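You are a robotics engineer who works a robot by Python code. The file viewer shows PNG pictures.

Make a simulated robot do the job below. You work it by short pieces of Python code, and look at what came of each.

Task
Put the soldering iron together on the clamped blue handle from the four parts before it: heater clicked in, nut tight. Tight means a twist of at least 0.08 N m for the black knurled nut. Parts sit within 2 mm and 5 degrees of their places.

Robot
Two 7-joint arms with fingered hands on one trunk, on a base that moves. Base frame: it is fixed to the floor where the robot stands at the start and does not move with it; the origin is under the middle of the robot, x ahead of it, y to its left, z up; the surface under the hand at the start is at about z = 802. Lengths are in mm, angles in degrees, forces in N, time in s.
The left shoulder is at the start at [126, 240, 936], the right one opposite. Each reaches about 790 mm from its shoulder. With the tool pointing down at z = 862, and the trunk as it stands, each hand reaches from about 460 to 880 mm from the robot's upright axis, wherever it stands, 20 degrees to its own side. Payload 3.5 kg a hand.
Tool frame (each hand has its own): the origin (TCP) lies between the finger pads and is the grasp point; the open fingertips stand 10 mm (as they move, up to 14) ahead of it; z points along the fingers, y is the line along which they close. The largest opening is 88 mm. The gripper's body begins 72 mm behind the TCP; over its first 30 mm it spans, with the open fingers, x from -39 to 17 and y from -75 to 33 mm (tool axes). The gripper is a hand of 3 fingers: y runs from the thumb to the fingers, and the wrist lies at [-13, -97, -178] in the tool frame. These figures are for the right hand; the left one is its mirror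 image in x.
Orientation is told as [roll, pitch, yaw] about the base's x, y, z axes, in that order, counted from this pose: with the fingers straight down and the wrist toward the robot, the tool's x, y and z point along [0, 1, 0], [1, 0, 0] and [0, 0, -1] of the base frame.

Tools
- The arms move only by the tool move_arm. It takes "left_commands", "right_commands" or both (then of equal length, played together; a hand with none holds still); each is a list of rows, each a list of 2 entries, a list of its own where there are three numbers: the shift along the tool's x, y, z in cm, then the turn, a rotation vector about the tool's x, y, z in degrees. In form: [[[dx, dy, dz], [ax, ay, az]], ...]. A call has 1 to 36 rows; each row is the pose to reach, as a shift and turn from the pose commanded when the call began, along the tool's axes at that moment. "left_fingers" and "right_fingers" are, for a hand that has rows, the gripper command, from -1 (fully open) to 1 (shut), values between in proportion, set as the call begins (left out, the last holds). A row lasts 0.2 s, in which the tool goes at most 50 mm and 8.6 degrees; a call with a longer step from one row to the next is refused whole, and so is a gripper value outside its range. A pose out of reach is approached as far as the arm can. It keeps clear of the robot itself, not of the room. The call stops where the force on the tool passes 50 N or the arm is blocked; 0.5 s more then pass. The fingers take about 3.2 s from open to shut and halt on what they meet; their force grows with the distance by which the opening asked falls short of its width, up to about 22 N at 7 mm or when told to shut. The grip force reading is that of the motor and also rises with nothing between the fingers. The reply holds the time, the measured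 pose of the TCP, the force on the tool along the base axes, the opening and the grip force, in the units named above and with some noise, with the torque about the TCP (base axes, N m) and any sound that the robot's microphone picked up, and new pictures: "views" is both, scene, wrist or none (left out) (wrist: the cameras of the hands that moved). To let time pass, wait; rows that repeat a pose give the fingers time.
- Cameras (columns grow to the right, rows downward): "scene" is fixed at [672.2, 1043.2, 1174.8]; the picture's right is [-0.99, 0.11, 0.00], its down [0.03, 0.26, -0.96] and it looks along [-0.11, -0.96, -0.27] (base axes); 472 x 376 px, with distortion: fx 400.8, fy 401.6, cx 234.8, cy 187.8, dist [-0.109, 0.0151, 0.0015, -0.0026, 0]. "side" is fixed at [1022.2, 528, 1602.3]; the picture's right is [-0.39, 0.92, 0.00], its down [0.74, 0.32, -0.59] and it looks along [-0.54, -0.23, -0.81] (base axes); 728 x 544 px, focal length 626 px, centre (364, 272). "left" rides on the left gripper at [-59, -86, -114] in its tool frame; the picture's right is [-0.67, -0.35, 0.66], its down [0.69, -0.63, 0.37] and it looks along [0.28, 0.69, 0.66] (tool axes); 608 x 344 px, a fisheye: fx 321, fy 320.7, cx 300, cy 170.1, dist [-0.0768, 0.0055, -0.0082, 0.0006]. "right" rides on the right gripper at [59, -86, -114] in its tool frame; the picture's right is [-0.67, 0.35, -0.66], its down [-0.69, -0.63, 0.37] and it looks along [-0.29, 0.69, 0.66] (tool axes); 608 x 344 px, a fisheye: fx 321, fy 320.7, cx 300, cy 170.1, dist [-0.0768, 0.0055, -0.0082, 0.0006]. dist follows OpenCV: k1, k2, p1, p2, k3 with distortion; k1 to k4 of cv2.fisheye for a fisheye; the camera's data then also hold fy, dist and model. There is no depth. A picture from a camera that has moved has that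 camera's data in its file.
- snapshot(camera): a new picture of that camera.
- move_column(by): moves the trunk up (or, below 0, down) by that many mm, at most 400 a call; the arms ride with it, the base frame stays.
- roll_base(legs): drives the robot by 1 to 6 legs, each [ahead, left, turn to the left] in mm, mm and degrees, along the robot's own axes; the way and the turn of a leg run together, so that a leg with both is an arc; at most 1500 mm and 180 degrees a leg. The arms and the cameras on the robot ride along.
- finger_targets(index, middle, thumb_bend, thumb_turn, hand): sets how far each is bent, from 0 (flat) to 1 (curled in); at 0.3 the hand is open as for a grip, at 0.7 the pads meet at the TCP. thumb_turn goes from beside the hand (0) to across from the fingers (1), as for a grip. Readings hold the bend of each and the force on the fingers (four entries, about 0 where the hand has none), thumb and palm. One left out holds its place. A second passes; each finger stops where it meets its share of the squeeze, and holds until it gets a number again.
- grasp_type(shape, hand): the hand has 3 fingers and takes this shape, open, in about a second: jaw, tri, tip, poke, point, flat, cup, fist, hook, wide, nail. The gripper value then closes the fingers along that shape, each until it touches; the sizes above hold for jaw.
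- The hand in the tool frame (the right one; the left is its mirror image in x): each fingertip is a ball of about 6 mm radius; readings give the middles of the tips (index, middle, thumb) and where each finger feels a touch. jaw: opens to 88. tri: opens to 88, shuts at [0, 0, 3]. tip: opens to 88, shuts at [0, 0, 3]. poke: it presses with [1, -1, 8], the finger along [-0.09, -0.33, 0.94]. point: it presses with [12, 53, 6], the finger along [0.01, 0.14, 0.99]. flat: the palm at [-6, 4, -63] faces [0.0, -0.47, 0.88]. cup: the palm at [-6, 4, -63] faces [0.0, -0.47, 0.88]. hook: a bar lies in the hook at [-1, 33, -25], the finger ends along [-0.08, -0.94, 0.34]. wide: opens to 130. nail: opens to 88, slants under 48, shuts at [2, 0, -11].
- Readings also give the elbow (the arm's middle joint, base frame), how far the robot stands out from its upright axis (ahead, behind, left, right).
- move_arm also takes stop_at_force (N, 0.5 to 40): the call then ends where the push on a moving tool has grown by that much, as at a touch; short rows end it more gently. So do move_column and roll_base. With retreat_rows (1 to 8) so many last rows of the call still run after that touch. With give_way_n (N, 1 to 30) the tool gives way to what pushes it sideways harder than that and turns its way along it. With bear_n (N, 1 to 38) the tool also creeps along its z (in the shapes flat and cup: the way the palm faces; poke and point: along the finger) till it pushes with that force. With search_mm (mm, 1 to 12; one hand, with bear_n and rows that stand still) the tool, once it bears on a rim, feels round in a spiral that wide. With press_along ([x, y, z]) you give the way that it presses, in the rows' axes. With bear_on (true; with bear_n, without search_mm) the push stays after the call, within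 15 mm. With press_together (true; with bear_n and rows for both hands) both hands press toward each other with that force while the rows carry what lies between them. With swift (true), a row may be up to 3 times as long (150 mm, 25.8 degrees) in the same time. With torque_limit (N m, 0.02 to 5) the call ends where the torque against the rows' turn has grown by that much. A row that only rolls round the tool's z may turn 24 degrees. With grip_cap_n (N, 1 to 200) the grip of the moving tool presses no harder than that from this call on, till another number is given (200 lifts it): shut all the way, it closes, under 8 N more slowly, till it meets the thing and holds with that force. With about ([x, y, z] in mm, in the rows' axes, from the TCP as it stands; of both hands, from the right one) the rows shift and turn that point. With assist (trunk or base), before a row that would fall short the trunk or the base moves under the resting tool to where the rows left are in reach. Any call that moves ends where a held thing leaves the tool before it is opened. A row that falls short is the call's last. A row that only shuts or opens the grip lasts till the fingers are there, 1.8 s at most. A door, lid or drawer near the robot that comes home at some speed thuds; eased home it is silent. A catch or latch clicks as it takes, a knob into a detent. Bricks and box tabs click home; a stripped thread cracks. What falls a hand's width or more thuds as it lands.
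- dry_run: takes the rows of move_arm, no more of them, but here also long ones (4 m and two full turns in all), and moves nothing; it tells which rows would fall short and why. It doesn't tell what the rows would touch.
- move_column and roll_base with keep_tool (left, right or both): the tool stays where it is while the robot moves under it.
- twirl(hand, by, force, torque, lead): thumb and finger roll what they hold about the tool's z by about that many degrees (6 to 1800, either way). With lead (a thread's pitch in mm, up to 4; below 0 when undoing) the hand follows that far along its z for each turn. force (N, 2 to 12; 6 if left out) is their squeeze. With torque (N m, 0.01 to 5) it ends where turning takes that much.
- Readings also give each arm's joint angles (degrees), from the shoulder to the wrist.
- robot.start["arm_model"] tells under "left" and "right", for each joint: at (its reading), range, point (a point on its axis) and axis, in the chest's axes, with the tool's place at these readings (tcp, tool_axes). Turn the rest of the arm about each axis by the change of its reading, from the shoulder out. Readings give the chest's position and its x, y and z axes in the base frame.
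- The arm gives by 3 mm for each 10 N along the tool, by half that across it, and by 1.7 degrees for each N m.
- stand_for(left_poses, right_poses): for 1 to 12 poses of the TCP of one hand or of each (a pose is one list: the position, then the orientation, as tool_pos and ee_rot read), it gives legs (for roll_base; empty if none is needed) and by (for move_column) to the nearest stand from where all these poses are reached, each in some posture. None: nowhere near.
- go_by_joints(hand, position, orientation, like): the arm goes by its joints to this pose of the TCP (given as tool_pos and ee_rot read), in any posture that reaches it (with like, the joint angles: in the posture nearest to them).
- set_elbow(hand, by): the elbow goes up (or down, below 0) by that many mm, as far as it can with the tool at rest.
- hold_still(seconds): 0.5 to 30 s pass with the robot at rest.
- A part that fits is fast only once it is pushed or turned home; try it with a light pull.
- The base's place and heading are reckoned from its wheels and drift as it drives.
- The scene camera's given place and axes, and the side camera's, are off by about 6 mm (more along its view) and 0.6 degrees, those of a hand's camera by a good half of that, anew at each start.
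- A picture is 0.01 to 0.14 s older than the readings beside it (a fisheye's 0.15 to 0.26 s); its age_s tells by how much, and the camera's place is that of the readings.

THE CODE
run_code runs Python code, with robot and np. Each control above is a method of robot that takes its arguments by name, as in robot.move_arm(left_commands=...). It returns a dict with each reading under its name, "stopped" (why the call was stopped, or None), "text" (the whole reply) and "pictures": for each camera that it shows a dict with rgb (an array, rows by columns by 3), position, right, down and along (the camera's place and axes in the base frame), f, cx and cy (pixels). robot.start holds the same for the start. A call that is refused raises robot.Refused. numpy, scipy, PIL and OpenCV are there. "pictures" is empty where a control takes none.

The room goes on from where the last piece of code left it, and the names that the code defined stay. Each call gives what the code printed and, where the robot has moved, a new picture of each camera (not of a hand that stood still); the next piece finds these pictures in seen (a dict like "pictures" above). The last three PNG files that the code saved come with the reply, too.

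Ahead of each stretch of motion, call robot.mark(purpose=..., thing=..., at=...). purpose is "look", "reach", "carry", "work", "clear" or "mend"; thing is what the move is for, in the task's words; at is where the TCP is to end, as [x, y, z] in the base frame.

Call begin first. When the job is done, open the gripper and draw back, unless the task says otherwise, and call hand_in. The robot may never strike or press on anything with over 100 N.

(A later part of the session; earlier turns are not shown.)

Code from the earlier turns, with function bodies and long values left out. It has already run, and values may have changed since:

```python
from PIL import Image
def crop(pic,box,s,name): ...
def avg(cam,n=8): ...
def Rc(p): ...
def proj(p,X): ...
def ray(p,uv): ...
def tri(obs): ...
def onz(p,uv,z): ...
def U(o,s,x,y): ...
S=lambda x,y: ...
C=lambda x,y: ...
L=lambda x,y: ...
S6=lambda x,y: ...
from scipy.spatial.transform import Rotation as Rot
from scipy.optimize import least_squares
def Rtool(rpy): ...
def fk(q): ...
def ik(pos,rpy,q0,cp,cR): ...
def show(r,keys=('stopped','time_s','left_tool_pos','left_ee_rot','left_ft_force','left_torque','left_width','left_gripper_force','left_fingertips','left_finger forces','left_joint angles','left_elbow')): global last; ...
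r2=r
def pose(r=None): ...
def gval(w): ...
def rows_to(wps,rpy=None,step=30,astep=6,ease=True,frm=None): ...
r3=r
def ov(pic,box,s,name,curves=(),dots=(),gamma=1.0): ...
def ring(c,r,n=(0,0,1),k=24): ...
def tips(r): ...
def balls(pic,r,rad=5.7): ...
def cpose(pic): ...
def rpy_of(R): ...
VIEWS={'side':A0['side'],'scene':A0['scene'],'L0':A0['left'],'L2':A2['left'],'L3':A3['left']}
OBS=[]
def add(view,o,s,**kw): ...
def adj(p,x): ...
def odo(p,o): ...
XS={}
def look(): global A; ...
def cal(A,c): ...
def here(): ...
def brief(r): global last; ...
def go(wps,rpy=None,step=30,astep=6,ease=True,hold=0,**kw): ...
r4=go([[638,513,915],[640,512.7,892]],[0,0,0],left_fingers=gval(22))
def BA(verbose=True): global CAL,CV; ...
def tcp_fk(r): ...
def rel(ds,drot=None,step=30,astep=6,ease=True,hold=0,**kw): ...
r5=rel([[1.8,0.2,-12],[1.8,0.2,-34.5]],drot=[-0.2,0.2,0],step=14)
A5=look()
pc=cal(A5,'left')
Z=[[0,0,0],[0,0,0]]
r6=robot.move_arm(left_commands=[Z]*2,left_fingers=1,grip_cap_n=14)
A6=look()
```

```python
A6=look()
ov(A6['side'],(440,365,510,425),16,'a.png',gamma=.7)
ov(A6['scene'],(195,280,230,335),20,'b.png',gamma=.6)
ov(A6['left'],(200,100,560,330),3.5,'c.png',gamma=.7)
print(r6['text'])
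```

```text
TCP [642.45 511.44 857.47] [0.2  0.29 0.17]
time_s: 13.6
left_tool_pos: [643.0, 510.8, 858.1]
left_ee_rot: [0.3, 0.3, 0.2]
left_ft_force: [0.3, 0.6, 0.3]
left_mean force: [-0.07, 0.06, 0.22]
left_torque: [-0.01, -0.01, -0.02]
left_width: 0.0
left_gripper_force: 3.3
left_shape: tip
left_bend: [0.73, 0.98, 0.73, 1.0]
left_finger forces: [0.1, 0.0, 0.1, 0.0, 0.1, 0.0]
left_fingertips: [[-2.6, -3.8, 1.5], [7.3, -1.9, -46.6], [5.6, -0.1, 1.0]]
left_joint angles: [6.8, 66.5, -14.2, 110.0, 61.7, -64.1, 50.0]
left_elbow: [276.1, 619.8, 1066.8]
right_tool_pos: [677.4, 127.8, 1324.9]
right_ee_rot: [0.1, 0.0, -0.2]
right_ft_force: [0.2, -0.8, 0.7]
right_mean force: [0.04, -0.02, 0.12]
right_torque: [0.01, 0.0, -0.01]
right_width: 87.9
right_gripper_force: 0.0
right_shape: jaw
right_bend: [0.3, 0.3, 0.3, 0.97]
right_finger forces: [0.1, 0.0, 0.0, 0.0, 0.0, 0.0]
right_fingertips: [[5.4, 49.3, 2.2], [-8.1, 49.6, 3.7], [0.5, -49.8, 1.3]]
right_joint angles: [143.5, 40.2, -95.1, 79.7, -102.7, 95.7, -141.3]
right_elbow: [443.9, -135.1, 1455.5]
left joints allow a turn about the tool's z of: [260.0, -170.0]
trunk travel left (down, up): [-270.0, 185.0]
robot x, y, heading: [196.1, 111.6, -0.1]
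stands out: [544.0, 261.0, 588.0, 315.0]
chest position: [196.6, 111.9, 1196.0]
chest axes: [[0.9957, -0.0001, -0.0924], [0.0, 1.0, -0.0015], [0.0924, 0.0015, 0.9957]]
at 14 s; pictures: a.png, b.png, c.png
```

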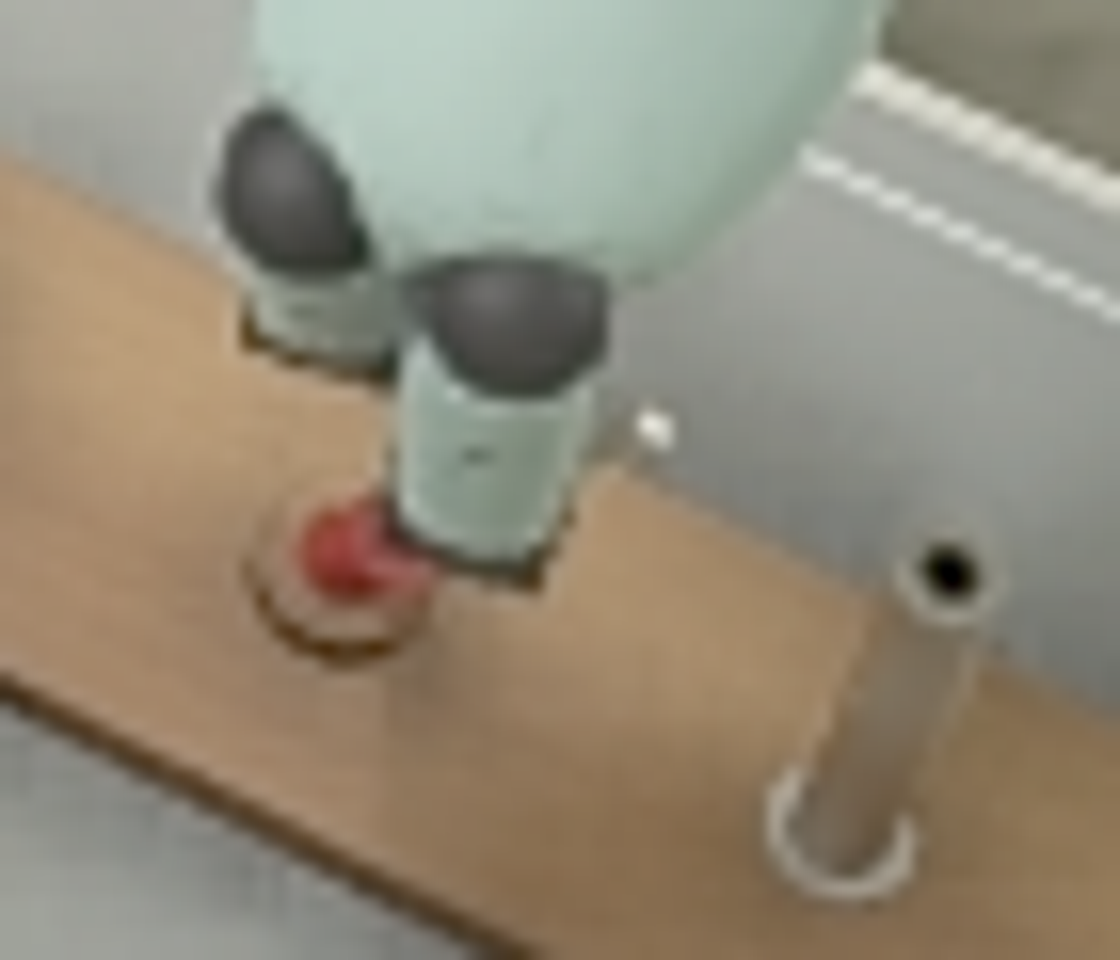

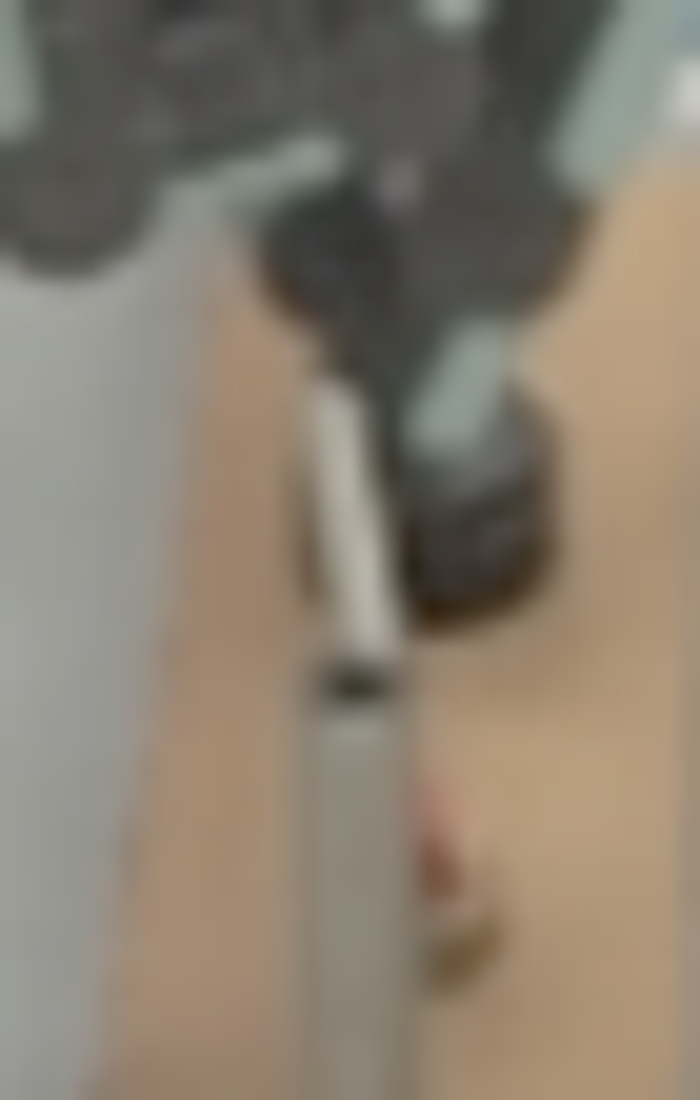

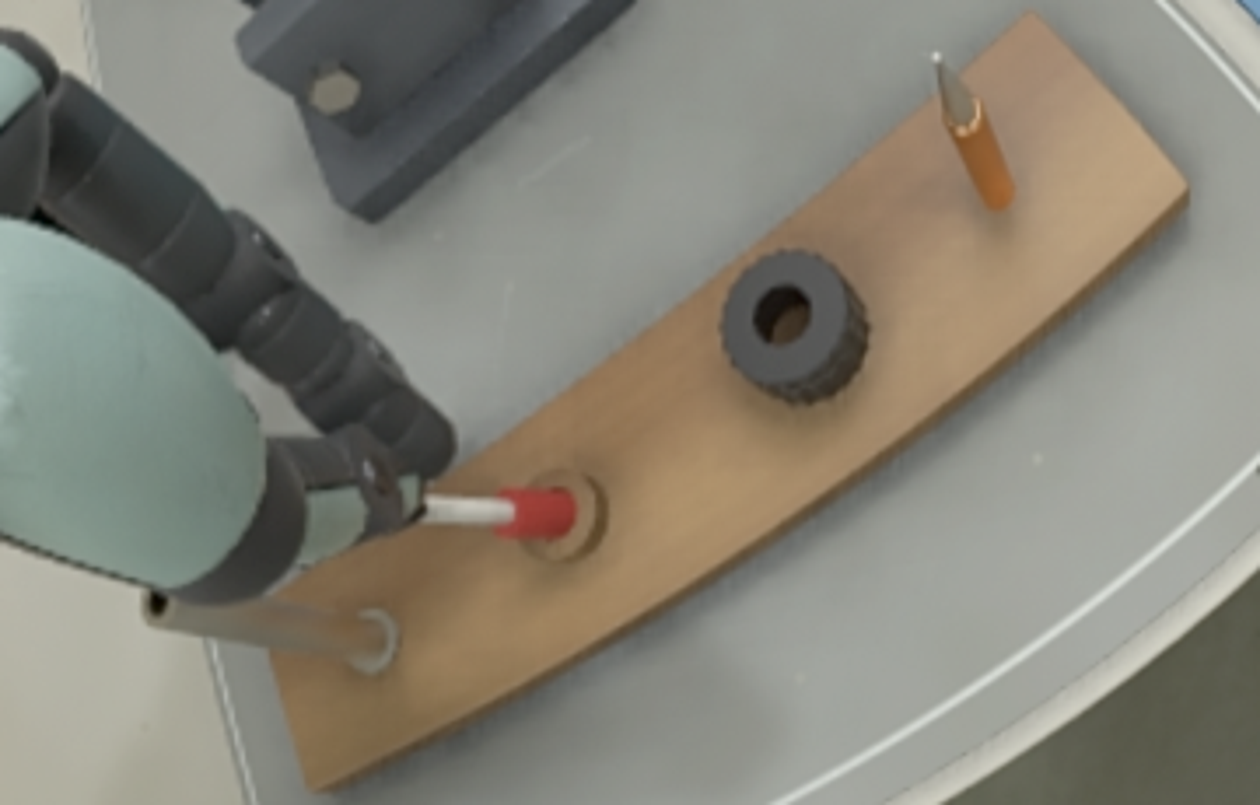

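```python
def locate(pic,obs,pr=True,prior=None):
    # correct the hand camera's noisy pose by known landmarks
    def f(x):
        V=adj(adj(pic,x),CAL['left'])
        res=[x/np.array([.9,.9,.9,.1,.1,.1])]+[(proj(V,XS[k] if isinstance(k,str) else k)[0]-uv)/.35 for k,uv in obs]
        if prior is not None: res.append((cpose(adj(pic,x))[0]-prior[0])/prior[1])
        return np.concatenate(res)
    s=least_squares(f,np.zeros(6)); N=adj(pic,s.x); p,R=cpose(N)
    if pr: print('seen TCP',p,rpy_of(R),'res',(s.fun[6:]*.35).round(1))
    return adj(N,CAL['left']),p,R
def O(o,s,**kw): return [(k,U(o,s,*v)) for k,v in kw.items()]
V6,p6,R6=locate(A6['left'],O((200,100),3.5,tip_top=(937,57),nut_top=(782,313),b1=(1190,185),b2=(1030,11),d3=(1038,459),d5=(800,678),b4=(312,792),sl_top=(157,603)))
top,e=tri([(CV['side'],U((440,365),16,655,428)),(CV['scene'],U((195,280),20,331,365))]); print(top,e)
def linedist(p,uv,a,b):
    d=ray(p,uv); n=np.cross(b-a,d); n/=np.linalg.norm(n); return n@(p['position']-a)
def f(x):
    a=np.r_[x[:2],812]; b=x[2:5]
    return np.r_[[linedist(V6,U((280,170),9,*uv),a,b)/.2 for uv in [(390,679),(580,685),(700,692)]],(proj(CV['side'],b)[0]-U((440,365),16,653,430))/.3,
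      [linedist(CV['scene'],U((195,280),20,*uv),a,b)/.4 for uv in [(338,410),(374,630)]],linedist(CV['side'],U((440,365),16,350,555),a,b)/.5,(x[:2]-[641.7,512])/1]
s=least_squares(f,np.r_[641.7,512,top]); print(s.x,s.fun)
ha=np.r_[s.x[:2],812]; hb=s.x[2:5]; hd=(hb-ha)/np.linalg.norm(hb-ha); print(hd,np.degrees(np.arccos(hd[2])),np.linalg.norm(hb-ha))
cs=[ring(hb-hd*t,1.95,hd) for t in (0,20,35,48)]+[ring(hb-hd*t,4,hd) for t in (48,62)]+[ring([641.7,512,812],8)]
ov(V6,(300,215,390,280),13,'a.png',curves=cs,gamma=.8)
ov(CV['L5'],(300,215,390,280),13,'b.png',curves=[ring([641.7,512,812],8),ring([641.7,512,808],8),ring([641.7,512,812],4),ring([641.7,512,822.8],4)],gamma=.8)
```

```text
seen TCP [642.51 511.1  857.61] [0.12 0.32 0.09] res [ 0.  -0.2 -0.   0.4  0.3  0.1  0.1 -0.5 -0.4 -0.  -0.4  0.4  0.4  0.1  0.2 -0.4]
[647.65 532.21 870.34] [array([ 0.1, -0.6]), array([-0.5,  0.3])]
[641.47 511.12 646.8  532.08 867.04] [-0.92 -0.75  0.83 -0.38 -0.88 -0.69 -1.41 -0.11 -0.23 -0.88]
[0.09 0.35 0.93] 21.452328755836273 59.13407514275899
at 14 s; pictures: a.png, b.png
```

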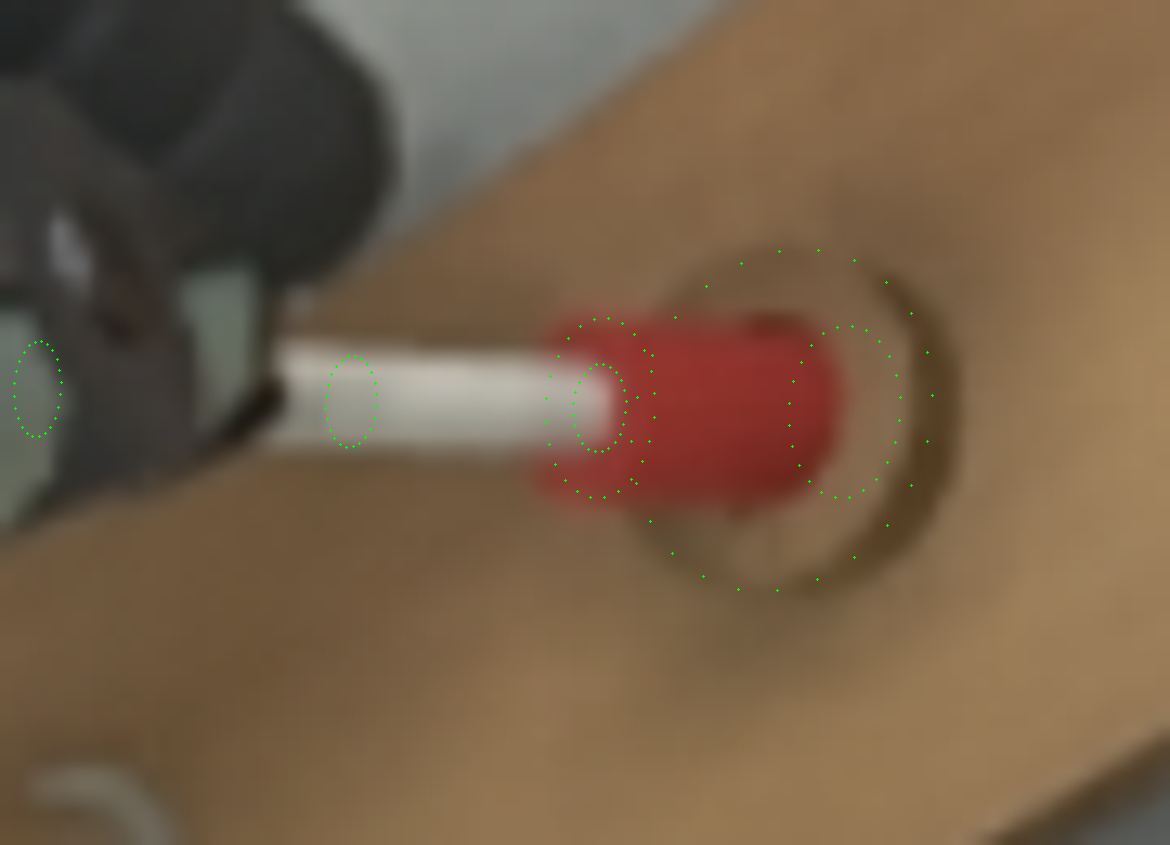

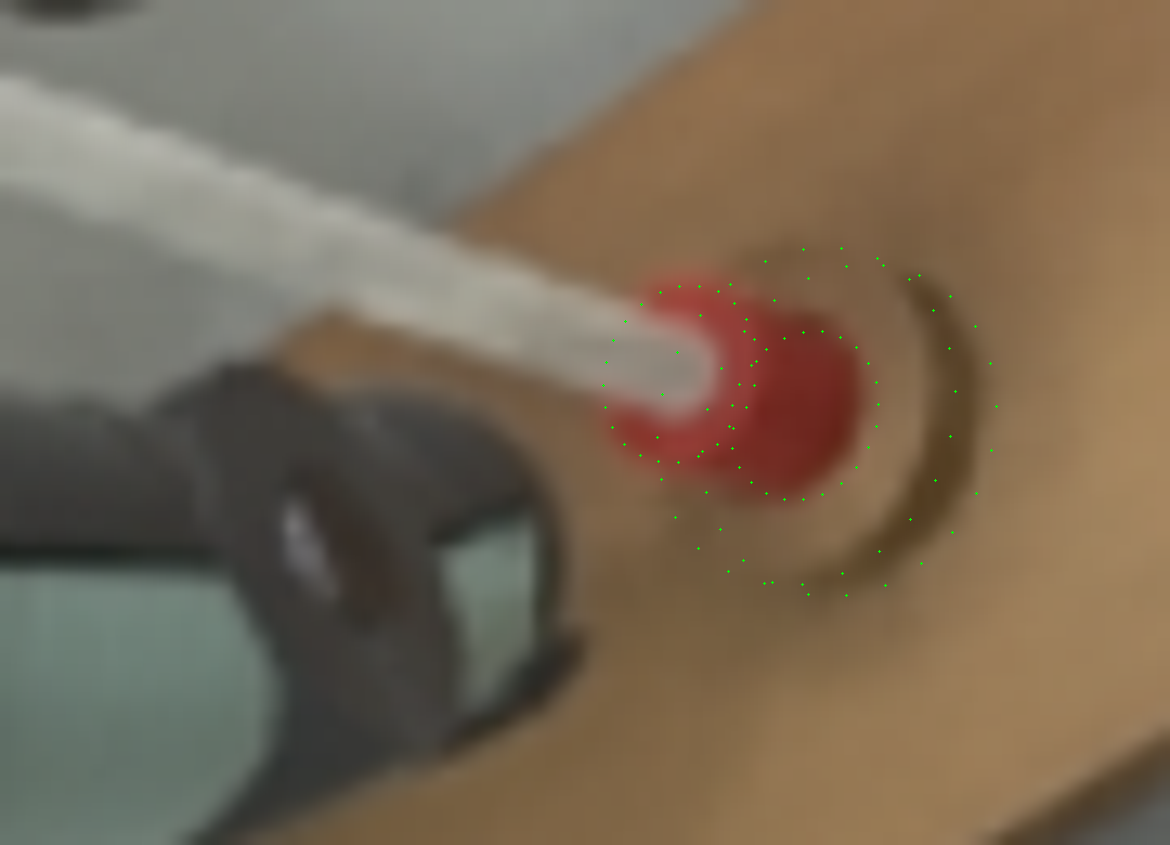

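```python
def frame(zaxis,yaw=0):
    z=np.array(zaxis,float); z/=np.linalg.norm(z); y=np.array([np.cos(np.radians(yaw)),np.sin(np.radians(yaw)),0]); y-=z*(y@z); y/=np.linalg.norm(y)
    return np.c_[np.cross(y,z),y,z]
Rg=frame(-hd); print(rpy_of(Rg))
pre=hb-Rg@np.array([2,1.5,26]); print(pre)
rows=rows_to([[642.5,511,876],[644,520,888],pre],rpy_of(Rg),step=20,frm=here())
print(robot.dry_run(left_commands=rows)['text'])
robot.mark(purpose='mend',thing='heater',at=(hb-Rg@np.array([2,1.5,-14])).round().tolist())
r=robot.move_arm(left_commands=rows); brief(r)
r7=robot.grasp_type(shape='jaw',hand='left'); brief(r7); A7=look()
ov(cal(A7,'left'),(270,90,590,344),4,'a.png',dots=[XS[k] for k in XS]+[hb],gamma=.8)
```

```text
[-20.93   4.83  -1.84]
[647.65 539.47 892.07]
every row is in reach
left fingertips at the last pose, as now bent (base frame): [[643.0, 537.0, 893.0], [648.0, 563.0, 933.0], [647.0, 545.0, 891.0]]
time_s: 15.4
left_tool_pos: [645.3, 539.3, 891.7]
left_ee_rot: [-21.0, 4.3, -2.0]
left_ft_force: [-0.6, 0.6, 0.0]
left_torque: [0.02, -0.03, -0.01]
left_width: 0.0
left_gripper_force: 2.5
left_bend: [0.71, 0.96, 0.72, 1.0]
left_finger forces: [0.0, 0.1, 0.0, 0.0, 0.0, 0.0]
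left_fingertips: [[-3.4, -2.5, 2.7], [7.3, -2.9, -42.5], [5.3, -2.6, 0.2]]
left_joint angles: [6.8, 71.8, -7.8, 94.6, 103.4, -59.0, 23.9]
left joints allow a turn about the tool's z of: [90.0, -110.0]
time_s: 16.3
left_tool_pos: [645.4, 539.4, 891.6]
left_ee_rot: [-21.0, 4.3, -2.0]
left_ft_force: [-0.3, -0.4, 0.3]
left_torque: [-0.01, 0.0, -0.02]
left_width: 78.7
left_gripper_force: 0.0
left_bend: [0.32, 0.36, 0.35, 1.0]
left_finger forces: [0.1, 0.0, 0.0, 0.1, 0.0, 0.0]
left_fingertips: [[-6.7, 47.8, 3.3], [9.8, 43.7, 3.7], [1.6, -49.9, 1.1]]
left_joint angles: [6.8, 71.8, -7.8, 94.6, 103.3, -59.0, 24.0]
TCP [646.07 540.94 892.21] [-20.96   4.47  -2.  ]
at 17 s; pictures: scene, left, side, a.png
```

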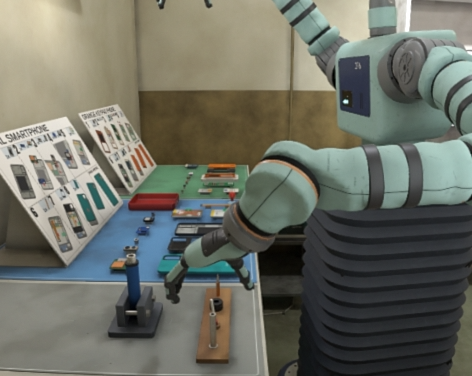

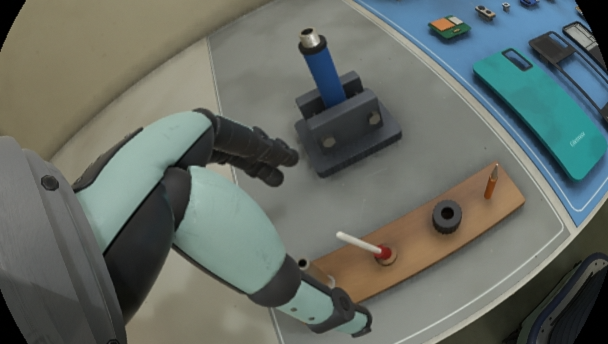

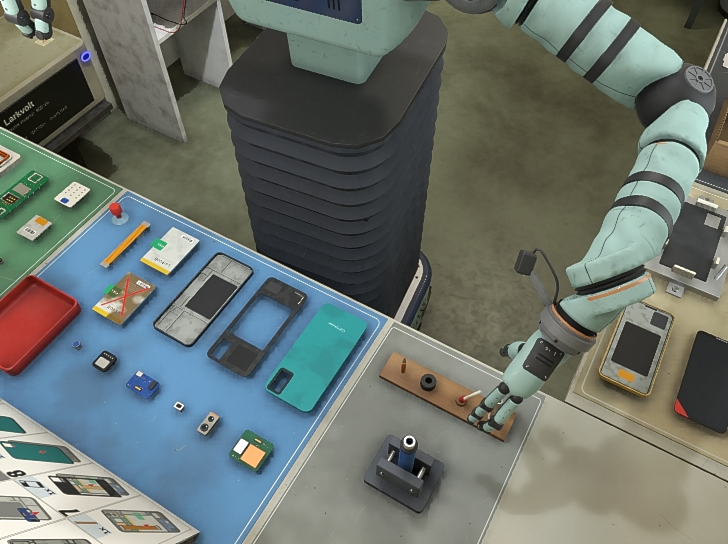

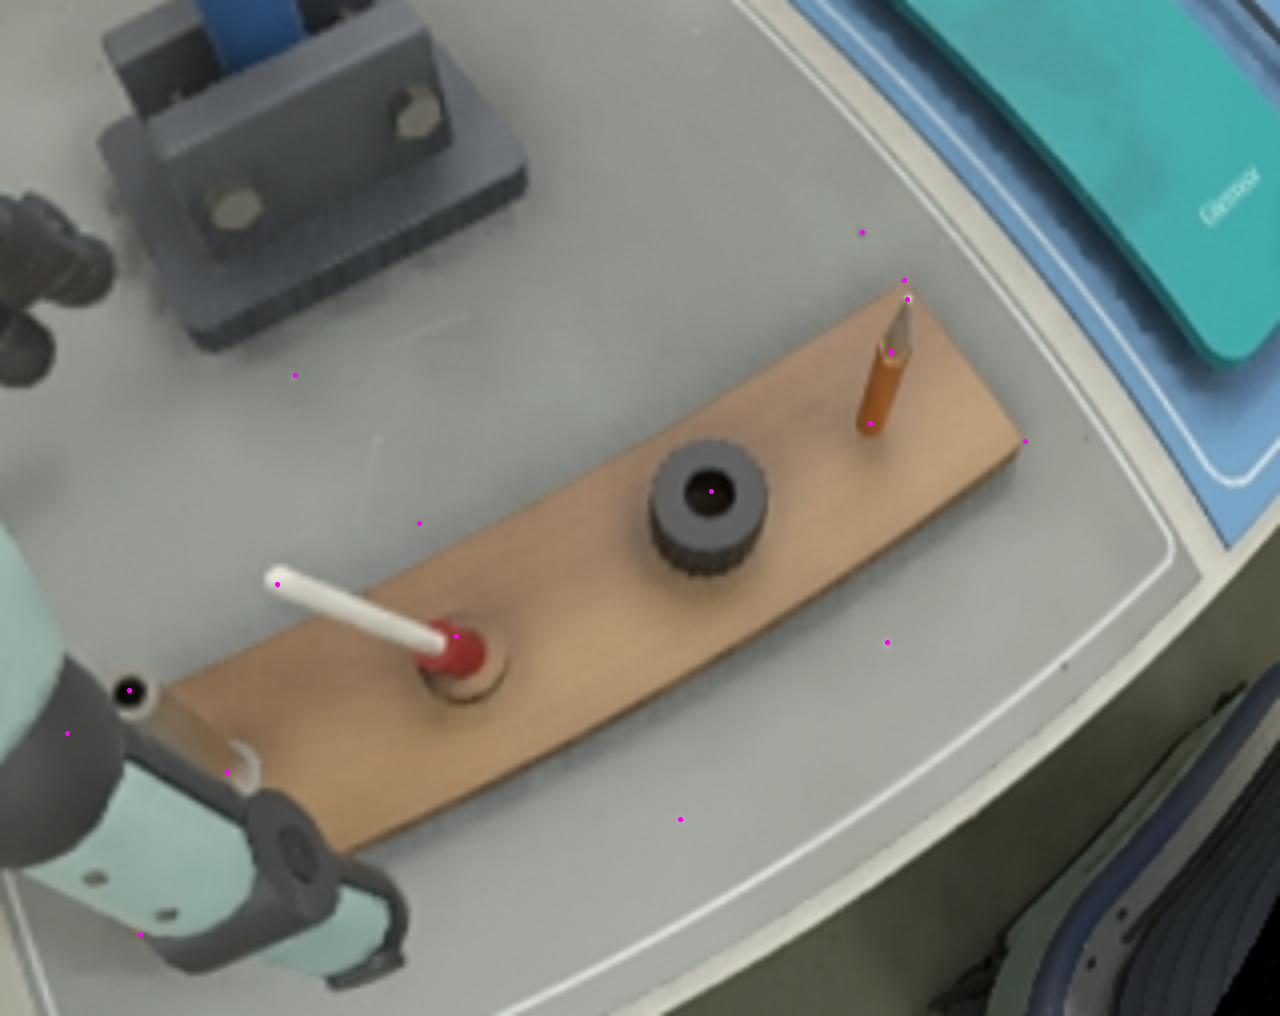

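```python
A7=look()
def mosaic(ims,name):
    W=sum(i.width for i in ims); H=max(i.height for i in ims); M=Image.new('RGB',(W,H)); x=0
    for i in ims: M.paste(i,(x,0)); x+=i.width
    M.save(name)
ov(A7['left'],(290,210,410,285),11,'a.png',gamma=.9)
ov(A7['side'],(445,378,495,415),20,'b.png',gamma=.9)
mosaic([ov(A7['scene'],(195,280,230,335),16,None,gamma=.8),ov(A7['left'],(290,15,335,65),16,None)],'c.png')
```

```text
TCP [646.07 540.94 892.21] [-20.96   4.47  -2.  ]
at 17 s; pictures: a.png, b.png, c.png
```

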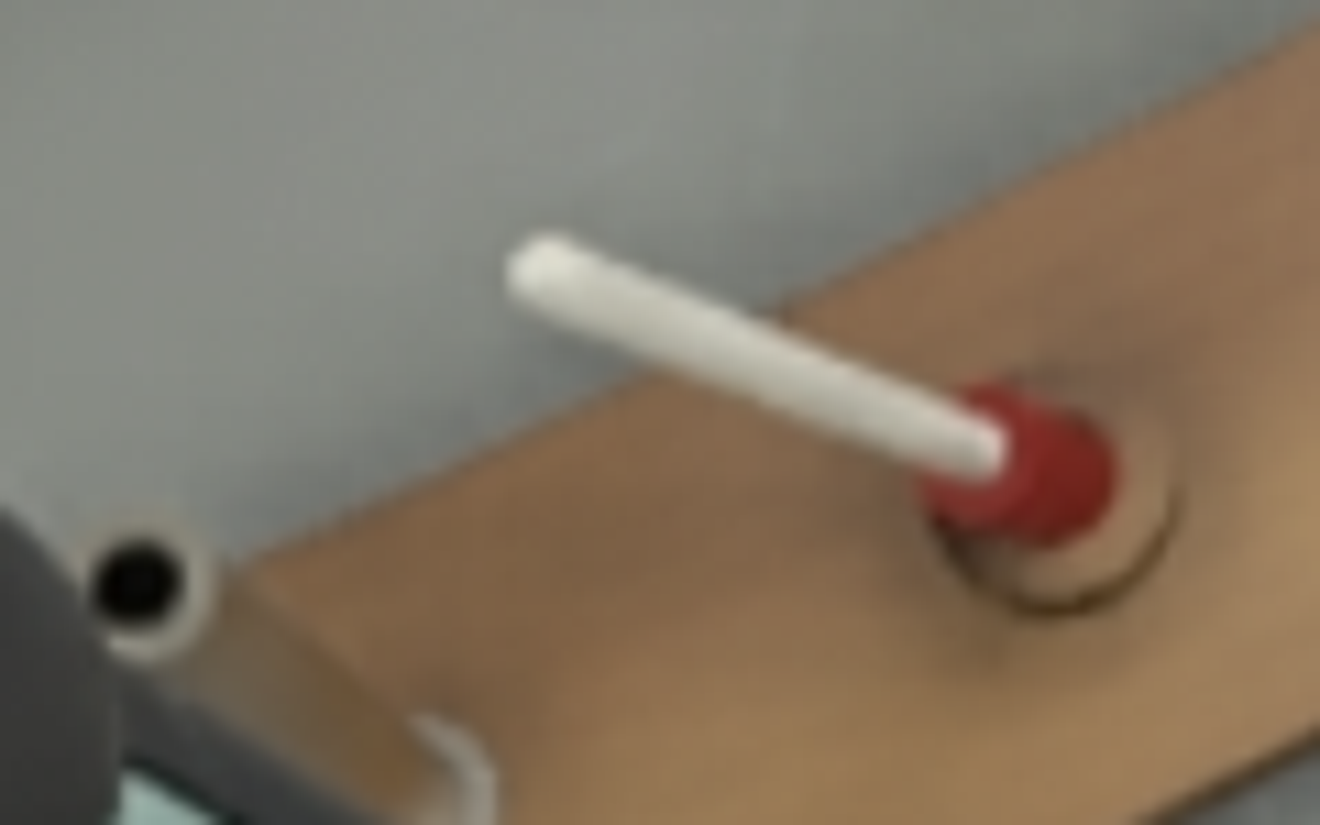

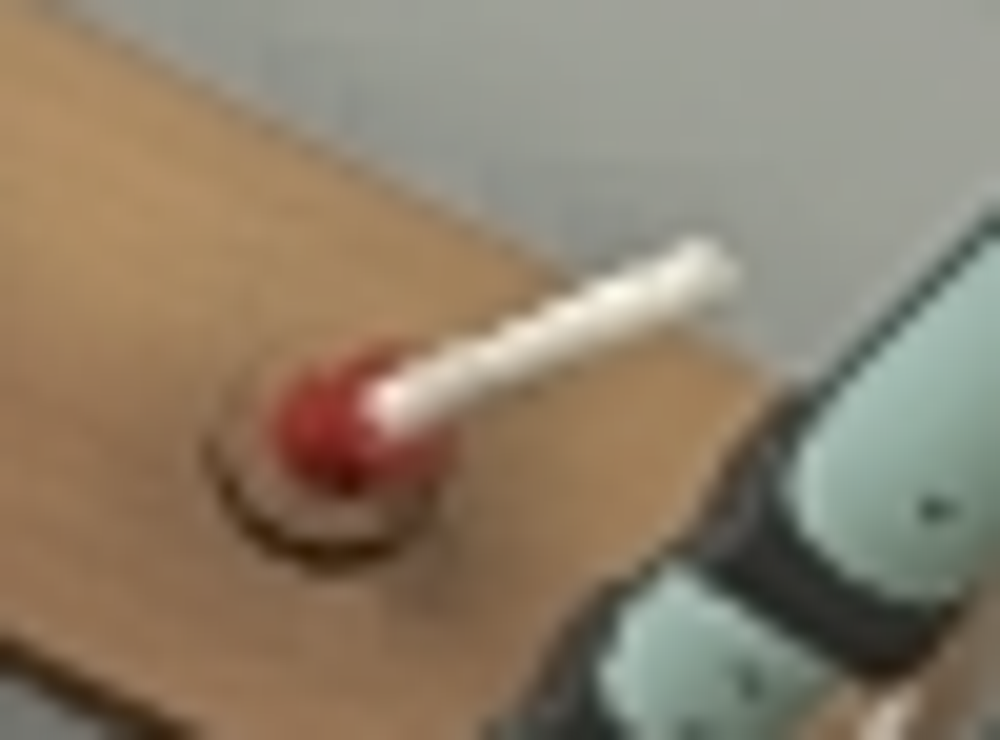

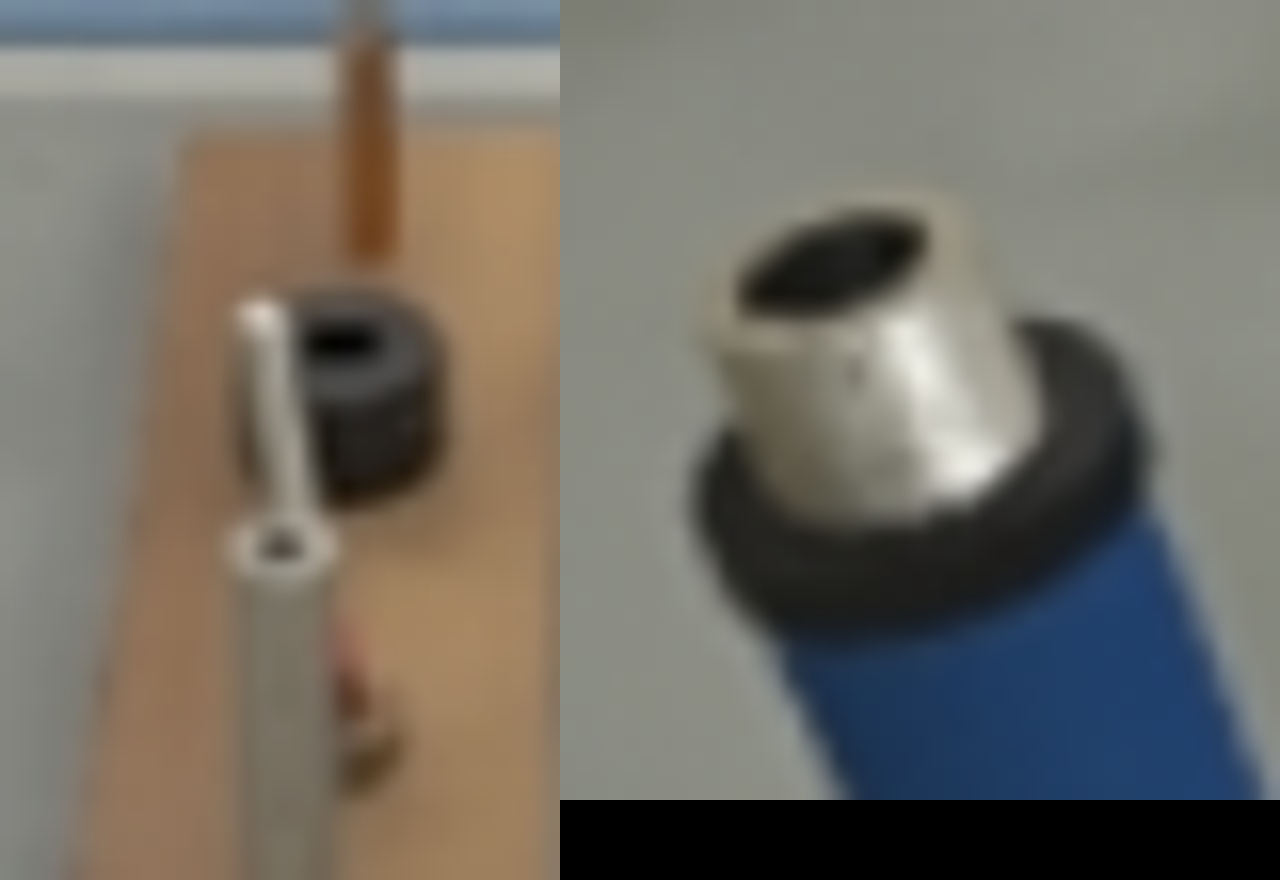

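```python
VIEWS['L7']=A7['left']; VIEWS['L6']=A6['left']
add('L6',(200,100),3.5,tip_top=(937,57),nut_top=(782,313),b1=(1190,185),b2=(1030,11),d3=(1038,459),d5=(800,678),b4=(312,792),sl_top=(157,603,.5))
add('L6',(300,215),13,r2=(587,409,.5))
add('L7',(270,90),4,tip_top=(908,298),nut_top=(709,493),b1=(1023,443),b2=(903,282),d1=(861,233),d3=(887,644),d5=(680,820,.5),d2=(696,30))
add('L3',(270,65),7,d2=(957,161))
add('L7',(290,210),11,sl_top=(138,582),h2=(548,275,.3),r2=(972,453,.4))
add('L7',(290,15),16,mouth=(833-560,264))
add('side',(445,378),20,h2=(706,271,.3),r2=(388,412,.3))
add('scene',(195,280),16,h2=(262,321,.3),nut_top=(340,341))
BA()
hb=XS['h2']; hd=XS['h2']-XS['r2']; print(np.linalg.norm(hd)); hd/=np.linalg.norm(hd); print(hd,rpy_of(frame(-hd)))
```

```text
cost 513.9635587390328 208
{'side': array([-1.98, -1.11, -7.41,  0.43, -0.24,  0.19]), 'scene': array([ 3.08, -0.28,  9.48,  0.25,  0.09, -0.22]), 'left': array([-0.55,  1.06,  0.11, -0.3 , -0.21, -0.05])} odo [0.32 0.94 0.29] sd left [0.55 0.62 1.1  0.17 0.15 0.17]
[[-0.25 -0.09 -0.19 -0.04  0.06  0.02]
 [-0.39  0.79  0.11  0.05  0.08  0.04]
 [ 1.01 -0.54  0.94  0.04  0.01 -0.04]
 [-0.69 -0.45  0.34 -0.01 -0.04  0.07]
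 [ 0.04  0.35 -1.32  0.01 -0.04 -0.16]
 [ 0.03  0.17  0.15 -0.06 -0.02  0.04]
 [ 0.03 -0.19 -0.2  -0.02 -0.04 -0.01]]
b1 [605.93 397.94 807.96] [0.93 0.83 0.88] [('L0', [-0.7, 0.1])]
b2 [649.5  393.08 807.96] [0.95 0.82 0.88] [('L6', [0.1, -0.5])]
b3 [671.47 581.67 807.96] [0.91 0.78 0.88] [('side', [0.6, 0.2])]
b4 [628.63 586.36 807.96] [0.86 0.75 0.88] [('side', [-0.6, 0.1]), ('L0', [-0.6, 0.4])]
d1 [667.28 387.6  801.32] [0.96 0.83 0.87] []
d2 [741.31 371.95 801.33] [1.36 1.19 0.87] [('L7', [-0.5, -3.7]), ('L3', [52.5, 0.9])]
d3 [596.4  445.44 801.36] [0.86 0.71 0.87] []
d4 [717.85 506.8  801.33] [0.88 0.67 0.87] [('L4', [0.6, -0.5])]
d5 [595.02 495.54 801.32] [0.83 0.67 0.87] [('L4', [0.7, -0.7])]
h2 [647.18 531.55 867.3 ] [0.77 0.59 0.78] []
heat_red [641.82 512.15 822.7 ] [0.86 0.65 1.06] [('L0', [-1.2, -0.6]), ('L3', [-0.8, 0.1]), ('L5', [0.7, 0.2])]
heat_top [641.3  511.86 870.54] [0.76 0.58 0.73] [('L0', [0.6, 0.4]), ('L3', [0.6, 0.1])]
mouth [763.68 475.05 916.52] [0.92 0.69 0.73] []
nut_top [636.45 461.5  822.15] [0.82 0.64 0.83] []
r2 [642.88 515.61 822.57] [0.81 0.63 0.92] []
sl_bot [647.17 557.94 810.28] [0.77 0.62 0.94] []
sl_top [647.15 557.94 861.6 ] [0.77 0.61 0.75] []
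tip_bot [630.94 422.32 808.33] [0.87 0.71 0.98] [('L2', [0.0, 0.6]), ('L3', [-0.3, -0.7])]
tip_sh [630.96 422.34 834.25] [0.88 0.72 0.94] [('side', [0.1, -0.9]), ('L0', [-0.6, -0.8]), ('L2', [-0.4, -1.3]), ('L3', [-0.6, -0.9]), ('L5', [0.6, 0.7])]
tip_top [630.95 422.31 850.89] [0.87 0.71 0.84] []
L0 TCP seen [ 387.58  429.55 1073.09] read [ 387.43  429.48 1072.66]
L2 TCP seen [ 586.16  542.15 1072.03] read [ 586.48  541.11 1072.06]
L3 TCP seen [623.1  521.13 965.51] read [622.54 521.8  966.6 ]
L4 TCP seen [639.76 511.48 894.86] read [639.03 511.35 894.54]
L5 TCP seen [641.92 511.17 860.06] read [643.11 511.34 859.36]
L7 TCP seen [646.13 540.86 892.02] read [646.07 540.94 892.21]
L6 TCP seen [642.43 511.12 857.6 ] read [642.45 511.44 857.47]
47.67261785751472
[0.09 0.33 0.94] [-19.68   4.87  -1.74]
at 17 s; pictures: none, as the robot has not moved
```

```python
OBS[:]=[o for o in OBS if o[0]!='d2']; XS.pop('d2'); BA(False)
hb=XS['h2']; hd=XS['h2']-XS['r2']; hd/=np.linalg.norm(hd)
p7,R7=cpose(adj(CV['L7'],-CAL['left'])); print(p7,hb)
Rg=frame(-hd)
t1=hb-Rg@np.array([1.8,1,12]); t2=hb-Rg@np.array([1.8,1,-16])
r8=rel([t1-p7,t2-p7],drot=Rot.from_matrix(Rg@R7.T).as_rotvec(degrees=True),step=6,hold=2,left_fingers=gval(14),grip_cap_n=5); A8=look()
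pc=cal(A8,'left')
ov(pc,(270,110,570,320),4.5,'a.png',dots=[XS[k] for k in XS],gamma=.8)
ov(pc,(270,180,390,290),10,'b.png',gamma=.7)
mosaic([ov(A8['scene'],(185,265,245,335),11,None,gamma=.7),ov(A8['side'],(445,365,510,430),11,None)],'c.png')
```

```text
L0 TCP seen [ 387.6   429.53 1073.16] read [ 387.43  429.48 1072.66]
L2 TCP seen [ 586.21  542.09 1072.02] read [ 586.48  541.11 1072.06]
L3 TCP seen [622.97 521.17 965.58] read [622.54 521.8  966.6 ]
L4 TCP seen [639.76 511.5  894.84] read [639.03 511.35 894.54]
L5 TCP seen [641.9  511.18 860.05] read [643.11 511.34 859.36]
L7 TCP seen [646.19 540.82 891.94] read [646.07 540.94 892.21]
L6 TCP seen [642.41 511.13 857.58] read [642.45 511.44 857.47]
[646.19 540.82 891.94] [647.1  531.44 867.38]
time_s: 19.5
left_tool_pos: [645.4, 523.5, 854.2]
left_ee_rot: [-19.7, 5.0, -2.0]
left_ft_force: [-1.3, 0.6, -1.0]
left_mean force: [0.21, 0.09, 0.06]
left_torque: [-0.03, 0.03, -0.01]
left_width: 15.5
left_gripper_force: 0.1
left_bend: [0.64, 0.64, 0.63, 1.0]
left_finger forces: [0.0, 0.1, 0.0, 0.0, 0.0, 0.1]
left_fingertips: [[-4.8, 12.7, 3.1], [9.1, 13.2, 3.4], [0.2, -14.4, 1.3]]
left_joint angles: [7.9, 67.7, -12.1, 94.6, 95.5, -56.4, 25.7]
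left joints allow a turn about the tool's z of: [110.0, -100.0]
TCP [644.4  523.65 853.58] [-19.6    5.08  -2.03]
at 20 s; pictures: scene, left, side, a.png, b.png, c.png
```

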